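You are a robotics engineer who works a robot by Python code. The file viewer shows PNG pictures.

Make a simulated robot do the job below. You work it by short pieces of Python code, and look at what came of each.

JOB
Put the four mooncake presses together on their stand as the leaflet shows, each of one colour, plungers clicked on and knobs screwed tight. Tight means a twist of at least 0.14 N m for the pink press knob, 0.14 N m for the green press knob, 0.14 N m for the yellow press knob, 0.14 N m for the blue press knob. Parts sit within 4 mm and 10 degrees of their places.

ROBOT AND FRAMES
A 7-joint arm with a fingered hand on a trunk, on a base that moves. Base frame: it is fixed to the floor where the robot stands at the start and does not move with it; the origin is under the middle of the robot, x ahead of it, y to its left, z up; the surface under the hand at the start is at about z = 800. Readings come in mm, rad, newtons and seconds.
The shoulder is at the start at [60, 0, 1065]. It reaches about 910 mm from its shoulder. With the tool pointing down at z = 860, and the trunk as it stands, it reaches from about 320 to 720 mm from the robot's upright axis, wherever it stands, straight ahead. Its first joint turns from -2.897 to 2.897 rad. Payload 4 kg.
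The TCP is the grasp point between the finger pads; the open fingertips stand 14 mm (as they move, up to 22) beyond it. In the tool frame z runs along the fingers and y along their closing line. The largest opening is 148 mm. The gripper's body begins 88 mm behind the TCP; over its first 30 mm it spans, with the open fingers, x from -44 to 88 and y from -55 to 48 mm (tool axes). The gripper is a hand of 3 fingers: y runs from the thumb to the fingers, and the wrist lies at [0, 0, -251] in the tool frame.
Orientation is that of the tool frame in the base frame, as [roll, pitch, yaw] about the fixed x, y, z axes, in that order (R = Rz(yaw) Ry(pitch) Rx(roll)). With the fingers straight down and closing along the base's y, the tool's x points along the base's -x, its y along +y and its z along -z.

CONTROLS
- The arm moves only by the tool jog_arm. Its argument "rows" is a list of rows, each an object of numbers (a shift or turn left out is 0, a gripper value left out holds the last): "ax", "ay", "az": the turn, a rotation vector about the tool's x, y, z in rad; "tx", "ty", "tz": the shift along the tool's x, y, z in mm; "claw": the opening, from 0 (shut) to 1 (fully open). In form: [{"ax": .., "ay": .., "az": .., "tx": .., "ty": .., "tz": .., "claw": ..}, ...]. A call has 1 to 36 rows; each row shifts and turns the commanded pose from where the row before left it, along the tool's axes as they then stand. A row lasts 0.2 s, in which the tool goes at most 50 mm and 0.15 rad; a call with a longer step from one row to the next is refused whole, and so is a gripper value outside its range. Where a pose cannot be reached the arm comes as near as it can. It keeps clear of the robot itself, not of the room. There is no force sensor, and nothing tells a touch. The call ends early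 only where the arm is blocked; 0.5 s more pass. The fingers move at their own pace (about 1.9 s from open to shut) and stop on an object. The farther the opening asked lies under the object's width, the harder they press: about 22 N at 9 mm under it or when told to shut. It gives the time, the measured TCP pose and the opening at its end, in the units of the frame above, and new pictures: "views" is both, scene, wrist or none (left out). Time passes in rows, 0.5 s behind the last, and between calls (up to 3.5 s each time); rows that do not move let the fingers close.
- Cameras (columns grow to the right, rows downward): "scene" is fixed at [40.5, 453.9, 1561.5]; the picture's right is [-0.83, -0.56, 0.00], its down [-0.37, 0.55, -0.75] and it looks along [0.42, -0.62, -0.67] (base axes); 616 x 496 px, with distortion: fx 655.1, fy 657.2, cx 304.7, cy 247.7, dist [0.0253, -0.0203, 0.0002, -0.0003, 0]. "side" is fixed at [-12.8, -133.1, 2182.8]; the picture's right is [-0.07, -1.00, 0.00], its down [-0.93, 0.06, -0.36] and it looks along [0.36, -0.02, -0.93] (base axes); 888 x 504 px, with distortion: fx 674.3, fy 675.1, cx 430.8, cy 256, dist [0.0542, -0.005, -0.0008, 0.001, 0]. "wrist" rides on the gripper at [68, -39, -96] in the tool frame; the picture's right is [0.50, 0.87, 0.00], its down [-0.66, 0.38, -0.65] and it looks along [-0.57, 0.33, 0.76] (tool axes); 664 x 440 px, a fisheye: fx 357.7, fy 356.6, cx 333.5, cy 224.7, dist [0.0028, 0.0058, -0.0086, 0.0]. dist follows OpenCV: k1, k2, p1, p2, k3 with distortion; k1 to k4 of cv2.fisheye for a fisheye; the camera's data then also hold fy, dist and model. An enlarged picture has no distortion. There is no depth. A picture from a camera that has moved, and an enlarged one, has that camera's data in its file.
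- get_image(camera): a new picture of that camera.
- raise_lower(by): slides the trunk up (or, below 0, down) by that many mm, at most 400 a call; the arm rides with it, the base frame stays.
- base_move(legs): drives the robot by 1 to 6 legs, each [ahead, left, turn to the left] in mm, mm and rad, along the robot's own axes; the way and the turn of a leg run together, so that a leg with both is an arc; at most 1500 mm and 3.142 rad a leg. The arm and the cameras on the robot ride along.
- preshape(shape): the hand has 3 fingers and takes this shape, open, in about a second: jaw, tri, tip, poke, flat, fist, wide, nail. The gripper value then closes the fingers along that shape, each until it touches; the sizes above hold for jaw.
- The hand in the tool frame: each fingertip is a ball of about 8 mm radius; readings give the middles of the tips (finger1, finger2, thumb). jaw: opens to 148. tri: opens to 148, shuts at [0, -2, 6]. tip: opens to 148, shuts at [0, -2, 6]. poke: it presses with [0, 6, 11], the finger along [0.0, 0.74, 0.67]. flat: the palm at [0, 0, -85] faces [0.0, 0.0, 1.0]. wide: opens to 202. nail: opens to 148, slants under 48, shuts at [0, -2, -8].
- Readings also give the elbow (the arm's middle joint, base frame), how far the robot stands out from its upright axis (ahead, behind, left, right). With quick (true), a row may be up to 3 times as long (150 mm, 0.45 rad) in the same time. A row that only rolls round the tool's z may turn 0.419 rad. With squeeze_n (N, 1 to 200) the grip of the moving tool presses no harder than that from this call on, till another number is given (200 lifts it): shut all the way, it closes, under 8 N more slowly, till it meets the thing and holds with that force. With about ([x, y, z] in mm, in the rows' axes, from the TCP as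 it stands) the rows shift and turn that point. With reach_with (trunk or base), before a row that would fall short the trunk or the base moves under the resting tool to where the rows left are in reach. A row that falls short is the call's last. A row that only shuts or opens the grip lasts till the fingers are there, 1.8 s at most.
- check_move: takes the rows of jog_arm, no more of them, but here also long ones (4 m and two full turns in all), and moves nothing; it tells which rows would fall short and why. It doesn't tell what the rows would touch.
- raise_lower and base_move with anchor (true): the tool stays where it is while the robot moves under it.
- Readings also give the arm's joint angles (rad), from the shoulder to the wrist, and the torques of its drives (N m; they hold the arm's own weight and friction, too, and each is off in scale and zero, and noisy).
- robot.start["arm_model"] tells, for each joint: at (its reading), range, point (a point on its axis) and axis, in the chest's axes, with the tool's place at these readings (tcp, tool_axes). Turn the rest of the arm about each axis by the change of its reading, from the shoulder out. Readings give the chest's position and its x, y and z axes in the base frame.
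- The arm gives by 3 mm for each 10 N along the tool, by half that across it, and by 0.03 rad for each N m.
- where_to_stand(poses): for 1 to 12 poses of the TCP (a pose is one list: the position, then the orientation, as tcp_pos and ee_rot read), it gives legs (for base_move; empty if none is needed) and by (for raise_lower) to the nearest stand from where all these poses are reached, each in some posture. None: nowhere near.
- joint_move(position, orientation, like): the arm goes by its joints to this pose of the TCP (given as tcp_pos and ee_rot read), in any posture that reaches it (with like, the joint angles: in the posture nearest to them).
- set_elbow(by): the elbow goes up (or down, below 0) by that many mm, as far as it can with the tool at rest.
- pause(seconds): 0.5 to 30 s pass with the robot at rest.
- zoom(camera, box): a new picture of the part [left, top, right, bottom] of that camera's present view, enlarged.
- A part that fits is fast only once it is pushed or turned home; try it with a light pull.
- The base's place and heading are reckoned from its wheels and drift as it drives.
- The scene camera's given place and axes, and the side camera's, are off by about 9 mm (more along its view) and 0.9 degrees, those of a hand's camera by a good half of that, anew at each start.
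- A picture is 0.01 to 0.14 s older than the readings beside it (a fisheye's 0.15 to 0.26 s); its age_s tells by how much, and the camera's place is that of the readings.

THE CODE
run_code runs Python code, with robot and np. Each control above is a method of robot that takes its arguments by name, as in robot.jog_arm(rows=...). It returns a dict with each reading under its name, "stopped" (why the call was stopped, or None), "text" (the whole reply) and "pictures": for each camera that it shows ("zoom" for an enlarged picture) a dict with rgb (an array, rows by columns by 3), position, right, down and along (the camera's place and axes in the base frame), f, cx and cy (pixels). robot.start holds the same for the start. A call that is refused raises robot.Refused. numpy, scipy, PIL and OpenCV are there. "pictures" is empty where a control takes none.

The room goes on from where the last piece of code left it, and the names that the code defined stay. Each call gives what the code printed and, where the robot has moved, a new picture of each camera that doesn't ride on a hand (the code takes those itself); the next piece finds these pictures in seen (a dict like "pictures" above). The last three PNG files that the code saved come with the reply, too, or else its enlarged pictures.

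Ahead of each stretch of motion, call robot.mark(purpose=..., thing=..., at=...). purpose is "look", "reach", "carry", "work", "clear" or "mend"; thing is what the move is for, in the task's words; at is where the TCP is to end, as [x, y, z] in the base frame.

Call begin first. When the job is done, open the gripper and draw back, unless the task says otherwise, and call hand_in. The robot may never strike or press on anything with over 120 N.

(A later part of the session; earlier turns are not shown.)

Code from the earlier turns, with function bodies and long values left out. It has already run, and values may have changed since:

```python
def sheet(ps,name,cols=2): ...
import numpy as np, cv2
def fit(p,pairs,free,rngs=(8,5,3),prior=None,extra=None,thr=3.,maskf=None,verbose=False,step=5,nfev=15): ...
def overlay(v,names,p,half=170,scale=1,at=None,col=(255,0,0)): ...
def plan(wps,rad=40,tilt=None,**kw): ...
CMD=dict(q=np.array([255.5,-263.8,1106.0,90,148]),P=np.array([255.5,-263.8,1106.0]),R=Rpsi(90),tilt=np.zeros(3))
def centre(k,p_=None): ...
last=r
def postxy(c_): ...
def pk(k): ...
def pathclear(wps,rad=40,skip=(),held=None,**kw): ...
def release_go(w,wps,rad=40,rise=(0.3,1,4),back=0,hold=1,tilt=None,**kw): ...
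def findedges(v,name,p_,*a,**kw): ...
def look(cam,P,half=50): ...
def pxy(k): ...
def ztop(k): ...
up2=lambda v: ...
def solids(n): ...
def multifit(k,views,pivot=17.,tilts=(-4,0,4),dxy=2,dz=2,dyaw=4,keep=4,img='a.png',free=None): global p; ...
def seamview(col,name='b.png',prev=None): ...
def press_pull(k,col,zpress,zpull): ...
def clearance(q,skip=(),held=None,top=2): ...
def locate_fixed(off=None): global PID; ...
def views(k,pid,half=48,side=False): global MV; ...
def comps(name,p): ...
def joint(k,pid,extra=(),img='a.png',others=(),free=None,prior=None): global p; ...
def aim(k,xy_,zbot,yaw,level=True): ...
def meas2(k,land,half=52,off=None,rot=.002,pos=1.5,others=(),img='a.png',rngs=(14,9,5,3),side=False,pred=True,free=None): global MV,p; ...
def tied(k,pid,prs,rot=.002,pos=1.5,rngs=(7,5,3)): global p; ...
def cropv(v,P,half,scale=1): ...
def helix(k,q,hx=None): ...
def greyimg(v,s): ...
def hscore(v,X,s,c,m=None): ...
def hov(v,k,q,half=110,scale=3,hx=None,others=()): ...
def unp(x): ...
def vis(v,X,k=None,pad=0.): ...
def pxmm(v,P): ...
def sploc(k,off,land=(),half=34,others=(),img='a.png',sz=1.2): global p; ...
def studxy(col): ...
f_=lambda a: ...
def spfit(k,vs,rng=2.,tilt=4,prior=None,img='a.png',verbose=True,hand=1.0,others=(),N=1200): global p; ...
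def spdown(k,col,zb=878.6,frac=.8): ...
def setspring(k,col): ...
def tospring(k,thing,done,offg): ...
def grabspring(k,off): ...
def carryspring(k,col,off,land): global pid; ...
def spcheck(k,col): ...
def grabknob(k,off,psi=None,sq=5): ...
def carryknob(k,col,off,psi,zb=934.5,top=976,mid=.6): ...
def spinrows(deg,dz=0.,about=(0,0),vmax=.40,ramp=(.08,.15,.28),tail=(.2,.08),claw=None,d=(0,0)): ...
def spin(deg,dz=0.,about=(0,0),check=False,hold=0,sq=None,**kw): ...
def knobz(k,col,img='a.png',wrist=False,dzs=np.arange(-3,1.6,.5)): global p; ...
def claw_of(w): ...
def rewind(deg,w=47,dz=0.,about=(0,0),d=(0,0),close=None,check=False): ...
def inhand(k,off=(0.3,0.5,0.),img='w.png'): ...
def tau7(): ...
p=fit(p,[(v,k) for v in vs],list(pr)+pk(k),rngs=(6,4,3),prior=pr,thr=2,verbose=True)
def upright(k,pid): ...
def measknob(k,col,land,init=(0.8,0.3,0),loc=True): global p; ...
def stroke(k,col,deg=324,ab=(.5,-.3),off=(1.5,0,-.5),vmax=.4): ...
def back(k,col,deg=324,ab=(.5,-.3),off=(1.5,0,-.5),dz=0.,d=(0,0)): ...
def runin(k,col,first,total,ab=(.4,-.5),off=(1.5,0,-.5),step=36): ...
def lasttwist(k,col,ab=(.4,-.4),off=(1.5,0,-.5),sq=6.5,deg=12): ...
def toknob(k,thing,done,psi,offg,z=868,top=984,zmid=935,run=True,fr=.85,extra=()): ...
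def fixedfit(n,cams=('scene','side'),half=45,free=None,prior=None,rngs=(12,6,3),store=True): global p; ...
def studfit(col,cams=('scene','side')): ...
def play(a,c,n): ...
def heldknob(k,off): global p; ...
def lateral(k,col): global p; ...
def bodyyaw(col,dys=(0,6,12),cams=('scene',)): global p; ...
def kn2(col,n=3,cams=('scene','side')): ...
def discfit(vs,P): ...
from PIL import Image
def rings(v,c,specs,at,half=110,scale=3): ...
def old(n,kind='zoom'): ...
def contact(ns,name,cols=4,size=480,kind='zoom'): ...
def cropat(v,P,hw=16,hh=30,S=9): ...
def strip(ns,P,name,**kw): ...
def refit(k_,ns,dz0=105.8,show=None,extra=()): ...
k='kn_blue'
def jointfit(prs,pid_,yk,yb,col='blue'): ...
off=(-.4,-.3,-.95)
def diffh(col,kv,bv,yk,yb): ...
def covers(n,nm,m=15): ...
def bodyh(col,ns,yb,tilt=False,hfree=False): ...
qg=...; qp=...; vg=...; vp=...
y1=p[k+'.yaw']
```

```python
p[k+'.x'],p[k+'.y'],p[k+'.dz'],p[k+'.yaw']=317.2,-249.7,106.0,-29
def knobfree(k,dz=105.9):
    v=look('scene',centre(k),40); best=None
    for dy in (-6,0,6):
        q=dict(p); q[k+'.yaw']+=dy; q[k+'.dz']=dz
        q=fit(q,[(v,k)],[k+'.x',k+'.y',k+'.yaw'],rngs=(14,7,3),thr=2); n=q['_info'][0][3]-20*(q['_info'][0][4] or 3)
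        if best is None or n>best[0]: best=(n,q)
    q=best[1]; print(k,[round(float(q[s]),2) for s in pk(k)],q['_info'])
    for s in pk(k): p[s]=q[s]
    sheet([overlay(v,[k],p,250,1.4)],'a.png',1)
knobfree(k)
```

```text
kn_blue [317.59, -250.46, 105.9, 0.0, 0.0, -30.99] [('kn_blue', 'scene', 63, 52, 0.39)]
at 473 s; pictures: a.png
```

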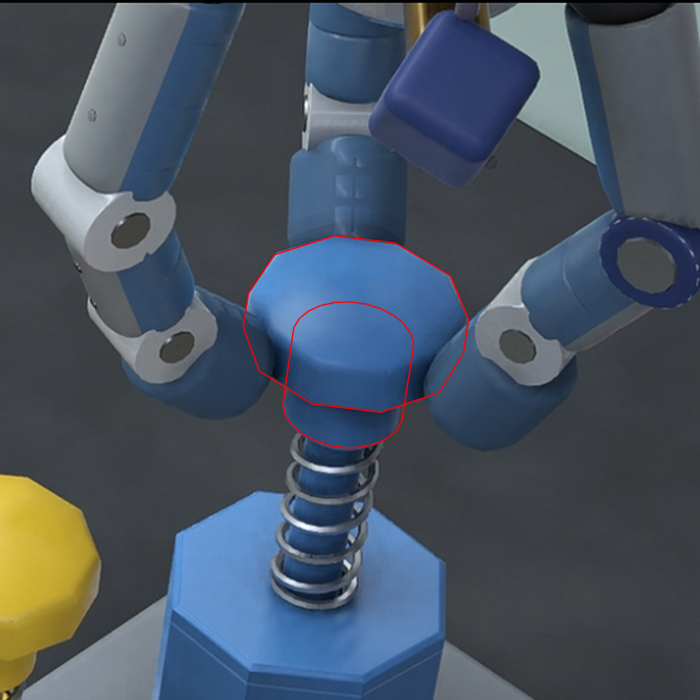

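```python
y1=p[k+'.yaw']
spin(-6.5,0,about=(-2.0,-.2),vmax=.06,ramp=(.035,),tail=(.03,),d=(.9,2.0))
p[k+'.yaw']+=6; p[k+'.x']+=.9; p[k+'.y']+=2
knobfree(k); inhand(k,off=off); bodyyaw('blue',dys=(2,5,8)); print('knob eased by',p[k+'.yaw']-y1,'twist',tau7()+.07)
```

```text
t 474.1 stopped None tcp [318.4, -246.4, 942.6] err [-1.1 -0.6 -1.2] roterr [-0.13  0.14 -0.45] psi 5.05 w 33.3
   tips [[17.7, 11.8, 4.5], [-22.2, 12.3, 6.4], [-0.2, -24.8, 6.5]] q [0.557, 0.183, -0.22, 2.145, 0.051, 0.817, -0.895] tau [1.15, -7.41, -0.27, -3.15, -0.2, -0.17, -0.07] chest 1064.3
kn_blue [317.71, -247.98, 105.9, 0.0, 0.0, -22.04] [('kn_blue', 'scene', 60, 58, 0.28)]
wrist: knob in hand [-1.16 -0.83 23.3 ] yaw against hand 8.5 [('kn_blue', 'wrist', 126, 110, 0.34)]
body_blue [318.13, -247.53, 18.78, 0.44, 0.03, -13.22] [('body_blue', 'scene', 126, 94, 0.41)]
knob eased by 8.951629538838603 twist 0.0
at 474 s; pictures: scene, side, a.png, w.png, b.png
```

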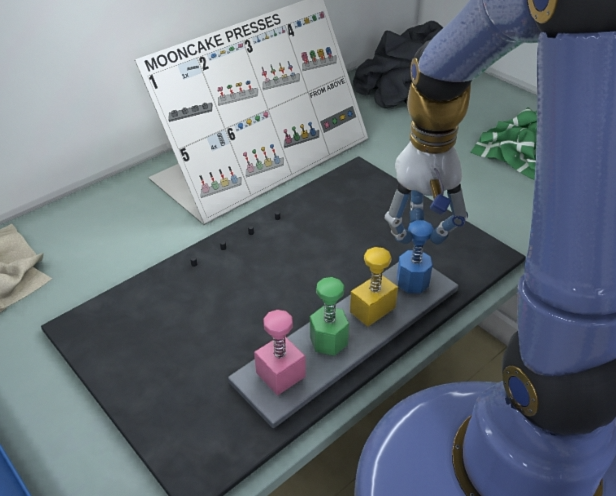

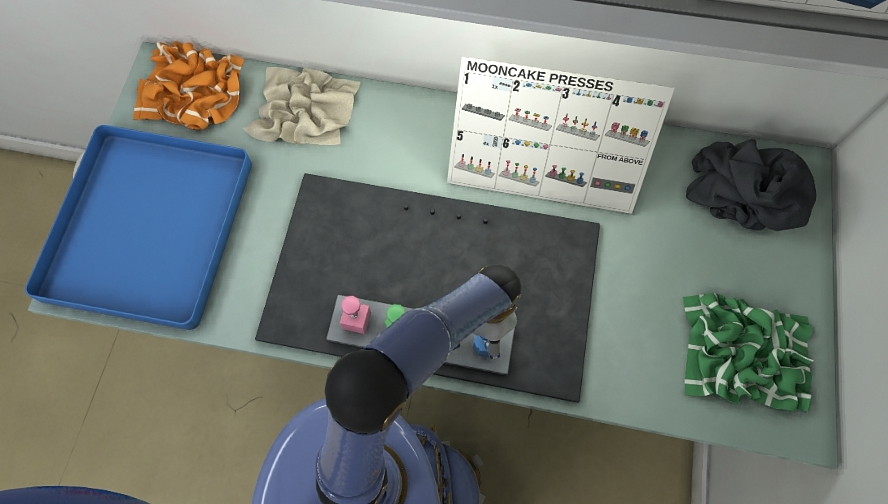

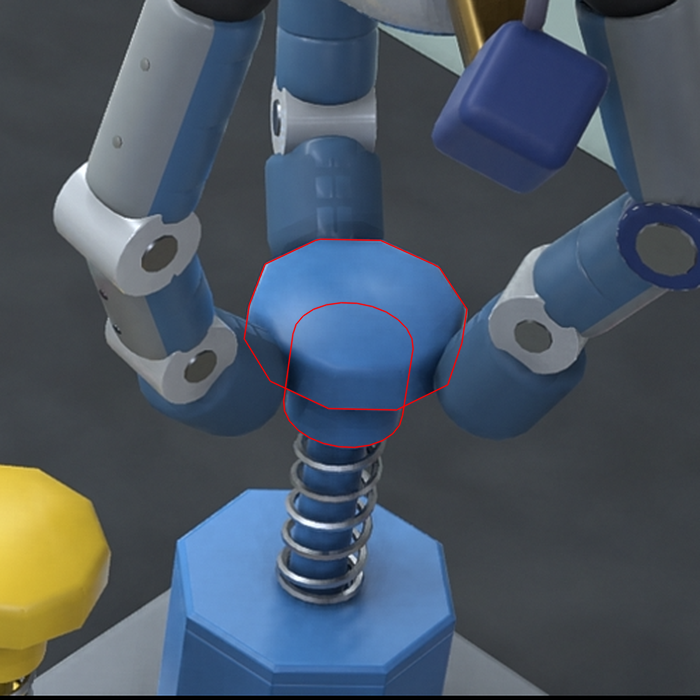

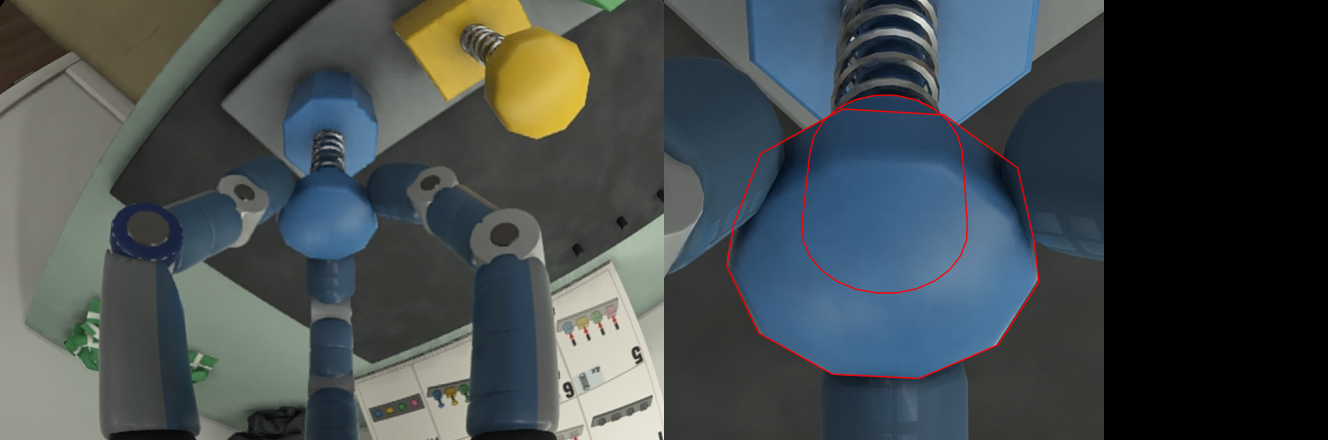

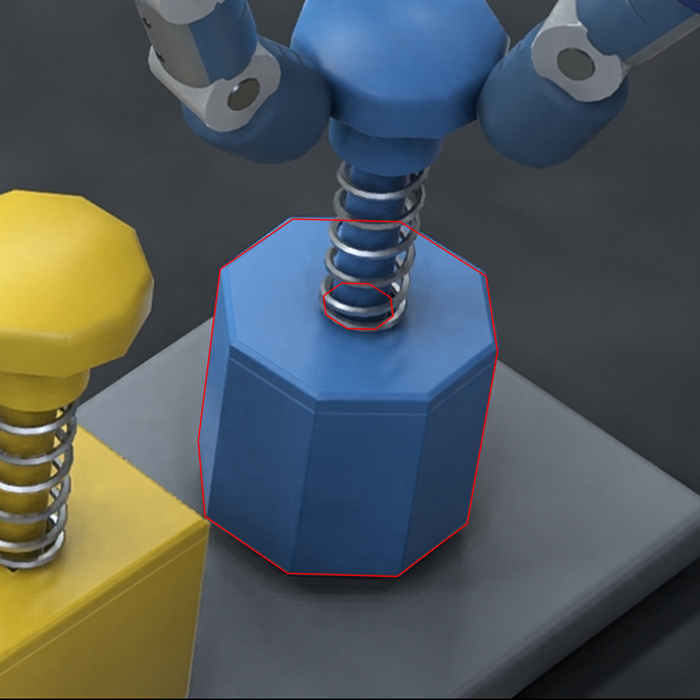

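```python
print(robot.start['tcp_pos'],robot.start['ee_rot'])
c0=CMD['q'].copy(); park=(430,110,1050)
wp=[(c0[0],c0[1]-.8,1000,None,48),(park[0],park[1],park[2],15,60)]
CMD['q']=np.array([c0[0],c0[1],c0[2]+4,c0[3],48.])
try: pc=pathclear(wp,30); print(pc); print(np.round(plan(wp,30),0))
finally: CMD['q']=c0
assert pc[0][0]>2.5
robot.mark(purpose='clear',thing='blue press knob',at=[float(v) for v in park])
release_go(48,wp,rad=30)
for c_ in ('pink','green','yellow','blue'):
    q=refit('kn_'+c_,[look(cm,centre('kn_'+c_),32) for cm in ('scene','side')])
    for s in pk('kn_'+c_): p[s]=q[s]
for c_,yb in (('pink',73),('green',48),('yellow',74.5),('blue',-13)):
    bodyh(c_,[look(cm,centre('body_'+c_),50) for cm in ('scene','side')],yb,hfree=True) if False else None
```

```text
[255.4, -264.0, 1105.6] [-3.141, 0.001, -3.141]
[(2.2, 'kn_blue', [321.0, -246.0, 947.0]), (15.3, 'kn_yellow', [321.0, -246.0, 947.0]), (19.4, 'plg_blue', [321.0, -246.0, 947.0]), (57.3, 'kn_green', [356.0, -134.0, 1015.0])]
[[ 319. -246.  958.    6.   48.]
 [ 320. -245.  980.    6.   48.]
 [ 327. -222. 1003.    6.   49.]
 [ 339. -183. 1009.    7.   50.]
 [ 351. -144. 1014.    8.   51.]
 [ 363. -105. 1020.    9.   53.]
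 [ 375.  -66. 1025.   10.   54.]
 [ 388.  -27. 1031.   11.   55.]
 [ 400.   12. 1036.   12.   57.]
 [ 412.   51. 1042.   13.   58.]
 [ 422.   83. 1046.   14.   59.]
 [ 428.  103. 1049.   15.   60.]
 [ 430.  110. 1050.   15.   60.]]
Traceback (most recent call last):
  File "code233", line 7, in <module>
    assert pc[0][0]>2.5
           ^^^^^^^^^^^^
AssertionError
at 474 s; pictures: none, as the robot has not moved
```

```python
c0=CMD['q'].copy()
wp=[(c0[0]-.5,c0[1]-1.5,1000,None,54),(park[0],park[1],park[2],15,60)]
CMD['q']=np.array([c0[0],c0[1],c0[2]+4,c0[3],54.])
try: pc=pathclear(wp,30); print(pc)
finally: CMD['q']=c0
assert pc[0][0]>2.5
robot.mark(purpose='clear',thing='blue press knob',at=[float(v) for v in park])
release_go(54,wp,rad=30)
for c_ in ('pink','green','yellow','blue'):
    q=refit('kn_'+c_,[look(cm,centre('kn_'+c_),32) for cm in ('scene','side')])
    for s in pk('kn_'+c_): p[s]=q[s]
for c_,yb in (('pink',73),('green',48),('yellow',74.5),('blue',-13)):
    bodyh(c_,[look(cm,centre('body_'+c_),50) for cm in ('scene','side')],yb,hfree=True)
```

```text
8.67150974, -68.19090145],
       [356.77016211, -75.53751994],
       [362.18184654, -80.85744454]]), np.float64(856.6829258659563), np.float64(861.2829258659564))], 'post_yellow': [(array([[ 350.15715534, -189.33195118],
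       [ 362.88066795, -140.16956158],
       [ 332.79737538, -132.38383034],
       [ 320.07386276, -181.54621994]]), np.float64(826.6829258659563), np.float64(856.7829258659564)), (array([[ 342.8566164 , -170.80381466],
       [ 347.50838568, -152.82983998],
       [ 340.09791431, -150.91196685],
       [ 335.44614503, -168.88594154]]), np.float64(856.6829258659563), np.float64(861.2829258659564))], 'post_blue': [(array([[ 321.95073084, -270.14406905],
       [ 336.56209312, -261.54079086],
       [ 340.81045012, -245.12556117],
       [ 332.20717193, -230.5141989 ],
       [ 315.79194224, -226.2658419 ],
       [ 301.18057997, -234.86912008],
       [ 296.93222297, -251.28434977],
       [ 305.53550115, -265.89571205]]), np.float64(826.6829258659563), np.float64(856.7829258659564)), (array([[ 319.85823047, -255.23607132],
       [ 324.54092563, -252.47886578],
       [ 325.90245239, -247.21806154],
       [ 323.14524685, -242.53536638],
       [ 317.88444261, -241.17383962],
       [ 313.20174745, -243.93104517],
       [ 311.84022069, -249.1918494 ],
       [ 314.59742624, -253.87454456]]), np.float64(856.6829258659563), np.float64(861.2829258659564))], 'kn_green': [(array([[354.31912809, -77.92449365],
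       [357.85121023, -82.0555703 ],
       [362.97562141, -83.86714656],
       [368.31927979, -82.87381203],
       [372.45035644, -79.34172989],
       [374.2619327 , -74.21731871],
       [373.26859817, -68.87366033],
       [369.73651604, -64.74258368],
       [364.61210486, -62.93100742],
       [359.26844647, -63.92434195],
       [355.13736982, -67.45642408],
       [353.32579356, -72.58083526]]), np.float64(919.3539401616142), np.float64(934.9539401616142)), (array([[350.07214079, -86.43441075],
       [360.35473351, -92.01030955],
       [371.95095685, -90.47735009],
       [380.43144764, -82.42107077],
       [382.55694664, -70.91869648],
       [377.51558547, -60.36374323],
       [367.23299275, -54.78784442],
       [355.63676941, -56.32080389],
       [347.15627862, -64.3770832 ],
       [345.03077963, -75.8794575 ]]), np.float64(934.9539401616142), np.float64(944.9539401616142))], 'kn_yellow': [(array([[ 339.11119964, -171.82412145],
       [ 344.53024276, -171.40534927],
       [ 349.01388567, -168.33316037],
       [ 351.36073989, -163.43074528],
       [ 350.94196771, -158.01170216],
       [ 347.86977881, -153.52805924],
       [ 342.96736372, -151.18120502],
       [ 337.5483206 , -151.5999772 ],
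       [ 333.06467768, -154.6721661 ],
       [ 330.71782346, -159.5745812 ],
       [ 331.13659564, -164.99362432],
       [ 334.20878454, -169.47726723]]), np.float64(919.2468470870391), np.float64(934.8468470870391)), (array([[ 343.48310401, -180.27054331],
       [ 354.0478586 , -175.24975444],
       [ 359.64377895, -164.97804397],
       [ 358.13341369, -153.37885619],
       [ 350.093671  , -144.88268658],
       [ 338.59545934, -142.73478316],
       [ 328.03070475, -147.75557203],
       [ 322.4347844 , -158.0272825 ],
       [ 323.94514967, -169.62647028],
       [ 331.98489235, -178.12263989]]), np.float64(934.8468470870391), np.float64(944.8468470870391))], 'kn_blue': [(array([[ 327.83257221, -251.52705558],
       [ 328.40549601, -246.12213589],
       [ 326.19920274, -241.15487624],
       [ 321.80486689, -237.95624983],
       [ 316.39994721, -237.38332603],
       [ 311.43268756, -239.5896193 ],
       [ 308.23406115, -243.98395515],
       [ 307.66113734, -249.38887483],
       [ 309.86743061, -254.35613448],
       [ 314.26176646, -257.55476089],
       [ 319.66668615, -258.1276847 ],
       [ 324.6339458 , -255.92139143]]), np.float64(919.5617552341869), np.float64(935.1617552341869)), (array([[ 336.9328135 , -248.76278379],
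       [ 333.9153942 , -237.46156522],
       [ 324.8315611 , -230.0922819 ],
       [ 313.15102969, -229.4697496 ],
       [ 303.33536597, -235.83175448],
       [ 299.13381985, -246.74822693],
       [ 302.15123915, -258.0494455 ],
       [ 311.23507226, -265.41872882],
       [ 322.91560367, -266.04126113],
       [ 332.73126739, -259.67925624]]), np.float64(935.1617552341869), np.float64(945.1617552341869))], 'sp2': [(array([[371.91298496, -75.61362325],
       [371.84496806, -71.5766191 ],
       [369.76756162, -68.11447939],
       [366.23740501, -66.15488168],
       [362.20040086, -66.22289858],
       [358.73826115, -68.30030502],
       [356.77866344, -71.83046163],
       [356.84668034, -75.86746579],
       [358.92408678, -79.32960549],
       [362.45424339, -81.28920321],
       [366.49124754, -81.2211863 ],
       [369.95338725, -79.14377986]]), np.float64(878.1), np.float64(916.6))], 'sp3': [(array([[ 349.40378168, -162.87198717],
       [ 349.05831526, -158.84921675],
       [ 346.74774736, -155.53812859],
       [ 343.09119277, -153.82592608],
       [ 339.06842236, -154.1713925 ],
       [ 335.7573342 , -156.4819604 ],
       [ 334.04513168, -160.13851499],
       [ 334.3905981 , -164.1612854 ],
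       [ 336.70116601, -167.47237356],
       [ 340.35772059, -169.18457608],
       [ 344.38049101, -168.83910966],
       [ 347.69157917, -166.52854175]]), np.float64(878.1), np.float64(916.6))], 'sp4': [(array([[ 326.57355988, -249.26670833],
       [ 325.96778306, -245.27483367],
       [ 323.44722762, -242.12065721],
       [ 319.68727435, -240.64933799],
       [ 315.69539969, -241.25511481],
       [ 312.54122323, -243.77567025],
       [ 311.06990401, -247.53562352],
       [ 311.67568082, -251.52749819],
       [ 314.19623626, -254.68167464],
       [ 317.95618954, -256.15299386],
       [ 321.9480642 , -255.54721705],
       [ 325.10224066, -253.02666161]]), np.float64(878.1), np.float64(916.6))]}, 'sm': array([[[ 91.67666 ,  94.718796,  94.66565 ],
        [ 91.58022 ,  95.14396 ,  94.735016],
        [ 91.78587 ,  95.33283 ,  94.7932  ],
        ...,
        [ 94.68352 ,  96.03196 ,  94.89185 ],
        [ 94.31791 ,  96.17193 ,  95.00015 ],
        [ 94.00972 ,  96.30531 ,  95.15883 ]],

       [[ 91.595436,  94.51173 ,  94.62378 ],
        [ 91.30148 ,  94.53134 ,  94.31466 ],
        [ 91.34719 ,  94.572266,  94.25669 ],
        ...,
        [ 94.9367  ,  96.28099 ,  95.28537 ],
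        [ 94.67863 ,  96.29727 ,  95.46681 ],
        [ 94.44961 ,  96.42824 ,  95.630714]],

       [[ 91.02131 ,  93.82135 ,  93.8746  ],
        [ 90.68455 ,  93.574905,  93.51025 ],
        [ 90.65192 ,  93.53861 ,  93.43975 ],
        ...,
        [ 95.395325,  96.73297 ,  96.099266],
        [ 95.17342 ,  96.67123 ,  96.15779 ],
        [ 94.95631 ,  96.767715,  96.166176]],

       ...,

       [[114.07851 , 122.238235, 120.132454],
        [114.78243 , 122.85394 , 120.629135],
        [115.537094, 123.55558 , 121.05858 ],
        ...,
        [ 85.49277 ,  88.118706,  87.70833 ],
        [ 85.52433 ,  88.00031 ,  87.62214 ],
        [ 85.51178 ,  87.92502 ,  87.339645]],

       [[107.92604 , 116.19831 , 114.08346 ],
        [109.02421 , 117.07836 , 114.81869 ],
        [110.23179 , 118.20811 , 115.73704 ],
        ...,
        [ 85.78198 ,  88.11505 ,  87.715805],
        [ 85.56603 ,  87.86811 ,  87.36035 ],
        [ 85.373604,  87.72959 ,  87.06029 ]],

       [[103.72553 , 111.97975 , 109.99198 ],
        [104.49876 , 112.46957 , 110.25477 ],
        [105.12077 , 113.04378 , 110.678314],
        ...,
        [ 85.94454 ,  88.15818 ,  87.80312 ],
        [ 85.41318 ,  87.75237 ,  87.195595],
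        [ 85.18181 ,  87.77427 ,  87.06744 ]]],
      shape=(505, 888, 3), dtype=float32), 'R0': array([[-6.80978826e-02, -9.30567531e-01,  3.59731496e-01],
       [-9.97678645e-01,  6.35077622e-02, -2.45781698e-02],
       [ 2.59044932e-05, -3.60570153e-01, -9.32732097e-01]])}] [318.3, -247.92, 18.25, 0.0, 0.0, -12.26] bottom 832.0 top 878.1 [(215, 210, 0.25), (114, 108, 0.18)]
at 479 s; pictures: scene, side, 1594_zoom.png, 1595_zoom.png, 1596_zoom.png
```

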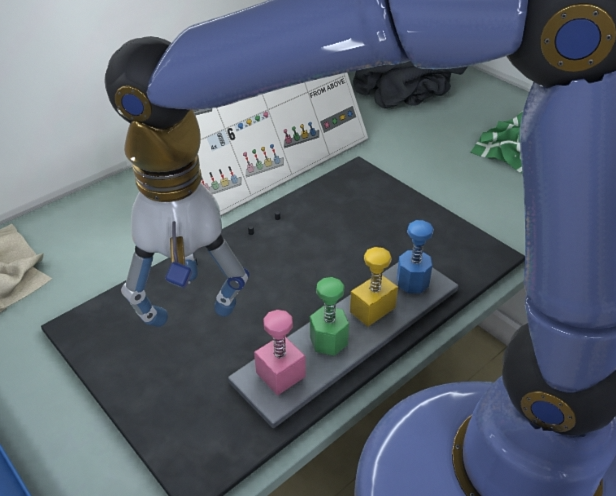

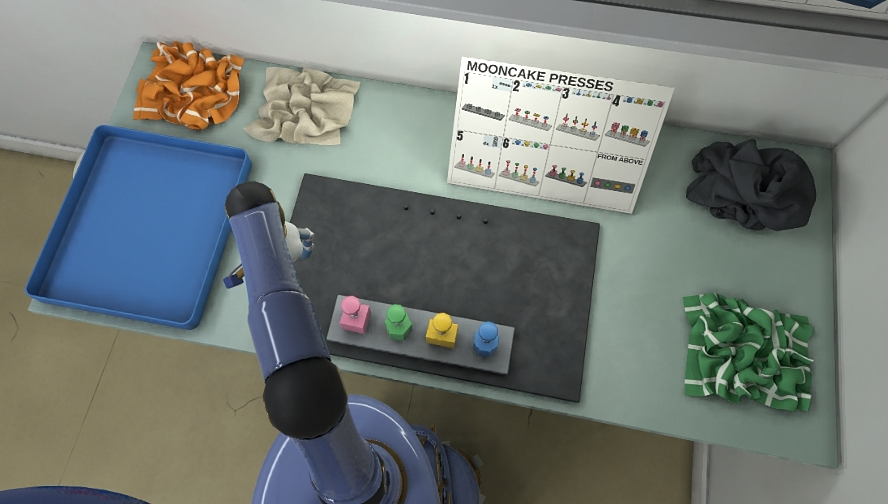

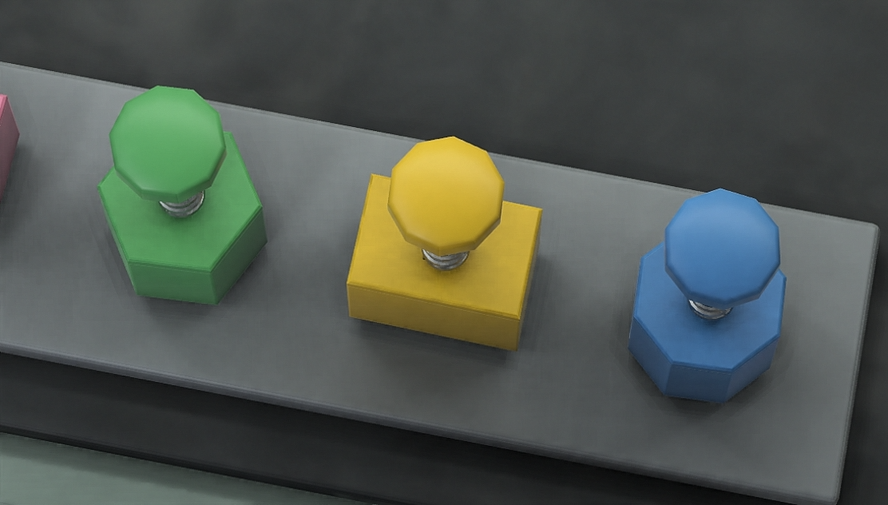

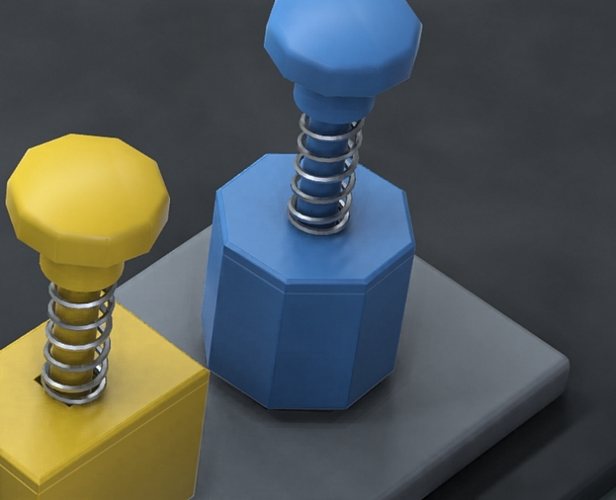

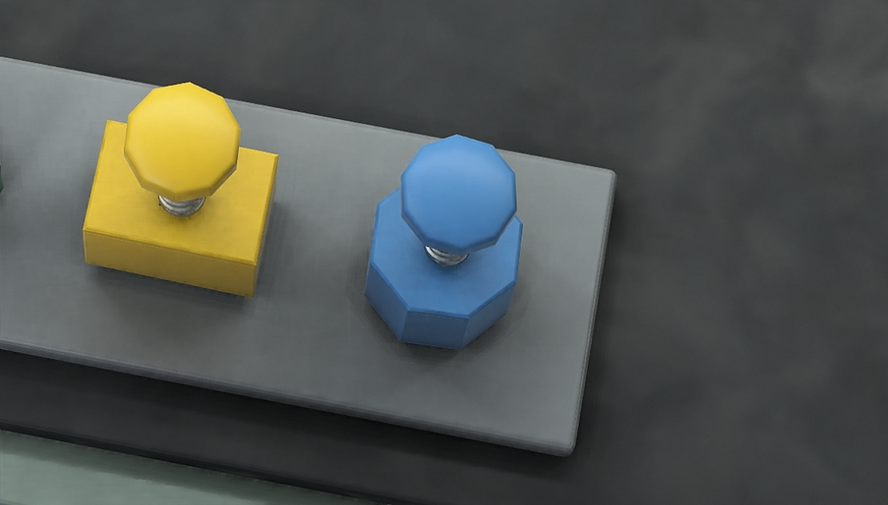

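```python
import io,contextlib
def quiet(f,*a,**kw):
    with contextlib.redirect_stdout(io.StringIO()): return f(*a,**kw)
for c_ in ('pink','green','yellow','blue'):
    r_=[]
    for h in (30,32,35,38):
        q=quiet(refit,'kn_'+c_,[look(cm,centre('kn_'+c_),h) for cm in ('scene','side')])
        r_.append([q['kn_'+c_+'.x'],q['kn_'+c_+'.y'],q['zmat']+q['kn_'+c_+'.dz'],q['kn_'+c_+'.yaw']%36])
    print(c_,'knob',np.mean(r_,0).round(2).tolist(),'z',np.round(np.array(r_)[:,2],2).tolist())
for ns in ([1440+2,1443],[1444,1445],[1446,1447],[1481,1482]):
    try: refit('kn_blue',ns)
    except Exception as e: print(ns,'n/a')
NOM=dict(pink=75.49,green=45.49,yellow=75.49,blue=-14.5)
for c_,yb in (('pink',73),('green',48),('yellow',74.5),('blue',-13)):
    q,_=quiet(bodyh,c_,[look(cm,centre('body_'+c_),50) for cm in ('scene','side')],yb,hfree=True); b_='body_'+c_
    print(c_,'body off post',(np.array([q[b_+'.x'],q[b_+'.y']])-postxy(c_,p) if False else np.array([q[b_+'.x'],q[b_+'.y']])).round(2).tolist(),'bottom',round(q['zmat']+q[b_+'.dz'],2),'top',round(q['zmat']+q[b_+'.dz']+q['h_body'],2),'turn',round(q[b_+'.yaw']-NOM[c_],1))
Image.fromarray(robot.zoom(camera='scene',box=[215,200,475,430])['pictures']['zoom']['rgb']).save('a.png')
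```

```text
pink knob [386.51, 13.79, 919.77, 3.16] z [919.77, 919.77, 919.77, 919.77]
green knob [363.79, -73.4, 919.35, 25.52] z [919.35, 919.35, 919.35, 919.35]
yellow knob [341.03, -161.5, 919.25, 7.46] z [919.25, 919.25, 919.25, 919.25]
blue knob [318.03, -247.75, 919.58, 14.91] z [919.58, 919.58, 919.58, 919.58]
kn_blue [1442, 1443] [ 318.17 -248.31] bottom 919.52 yaw 14.4 [('scene', 51, 49, 0.34), ('side', 57, 54, 0.22)]
kn_blue [1444, 1445] [ 318.12 -248.25] bottom 919.67 yaw 14.2 [('scene', 83, 78, 0.37), ('side', 57, 53, 0.16)]
kn_blue [1446, 1447] [ 318.12 -248.25] bottom 919.67 yaw 14.3 [('scene', 83, 78, 0.38), ('side', 57, 53, 0.18)]
kn_blue [1481, 1482] [ 318.11 -248.25] bottom 919.66 yaw 14.2 [('scene', 84, 79, 0.38), ('side', 57, 52, 0.16)]
pink body off post [386.61, 13.72] bottom 832.13 top 878.07 turn -2.3
green body off post [363.84, -73.43] bottom 832.19 top 878.23 turn 3.3
yellow body off post [341.24, -161.2] bottom 832.26 top 878.0 turn -1.0
blue body off post [318.31, -247.92] bottom 832.0 top 878.1 turn 2.2
at 479 s; pictures: a.png
```

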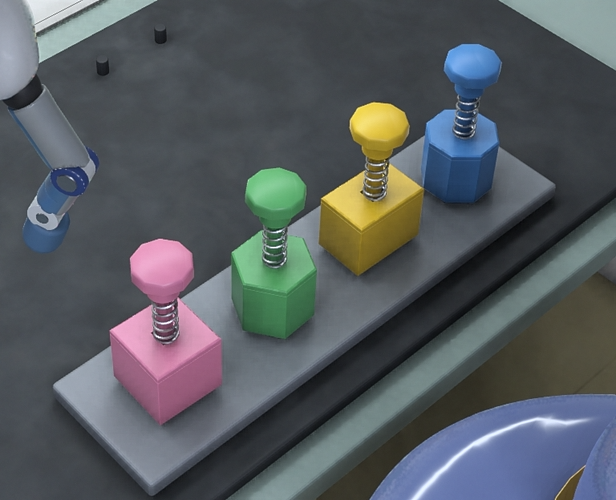

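```python
a=robot.start['pictures']['side']['rgb'].astype(float); b=robot.get_image(camera='side')['pictures']['side']['rgb'].astype(float)
d=np.clip(np.abs(a-b).mean(2)*3,0,255).astype(np.uint8)
Image.fromarray(np.vstack([np.hstack([a,b]).astype(np.uint8),np.hstack([np.dstack([d]*3),np.zeros_like(b,dtype=np.uint8)])])).save('b.png')
Image.fromarray(robot.zoom(camera='side',box=[520,125,660,215])['pictures']['zoom']['rgb']).save('c.png')
print(last['tcp_pos'],last['grip_width'])
```

```text
[431.2, 110.4, 1049.3] 58.4
at 479 s; pictures: b.png, c.png
```

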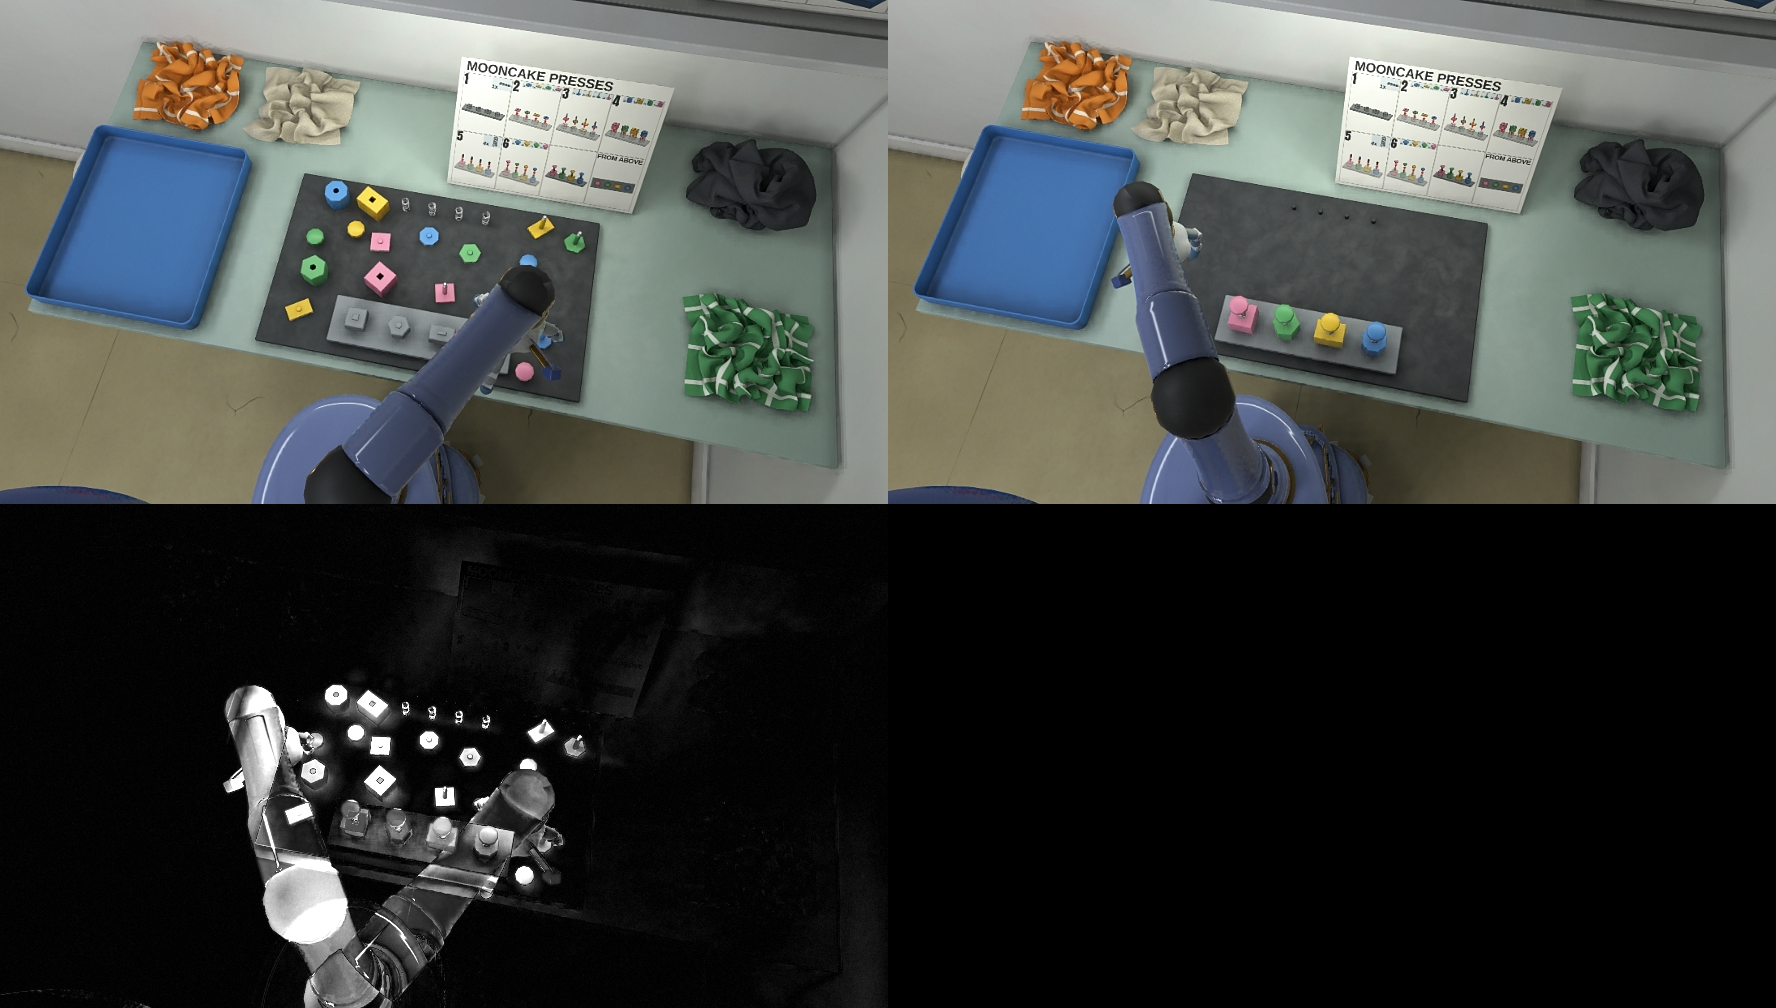

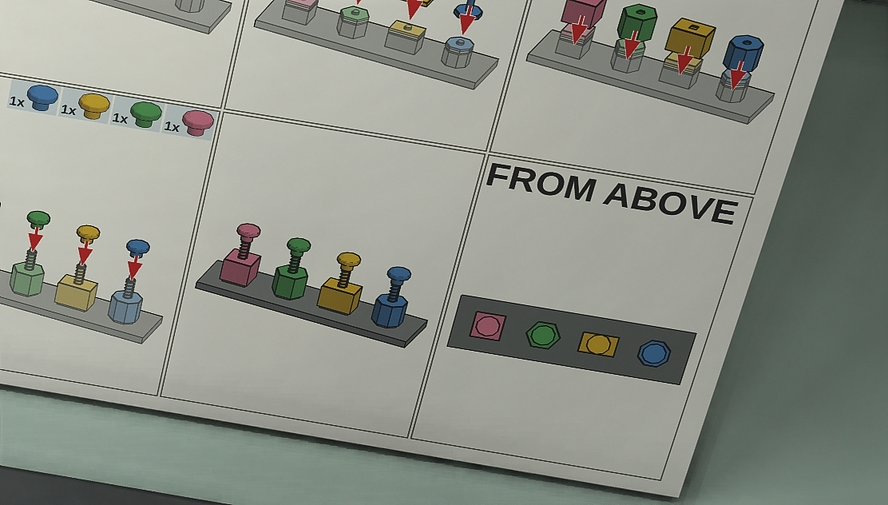

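Request:
hand_in()

```text
Handed in.
```

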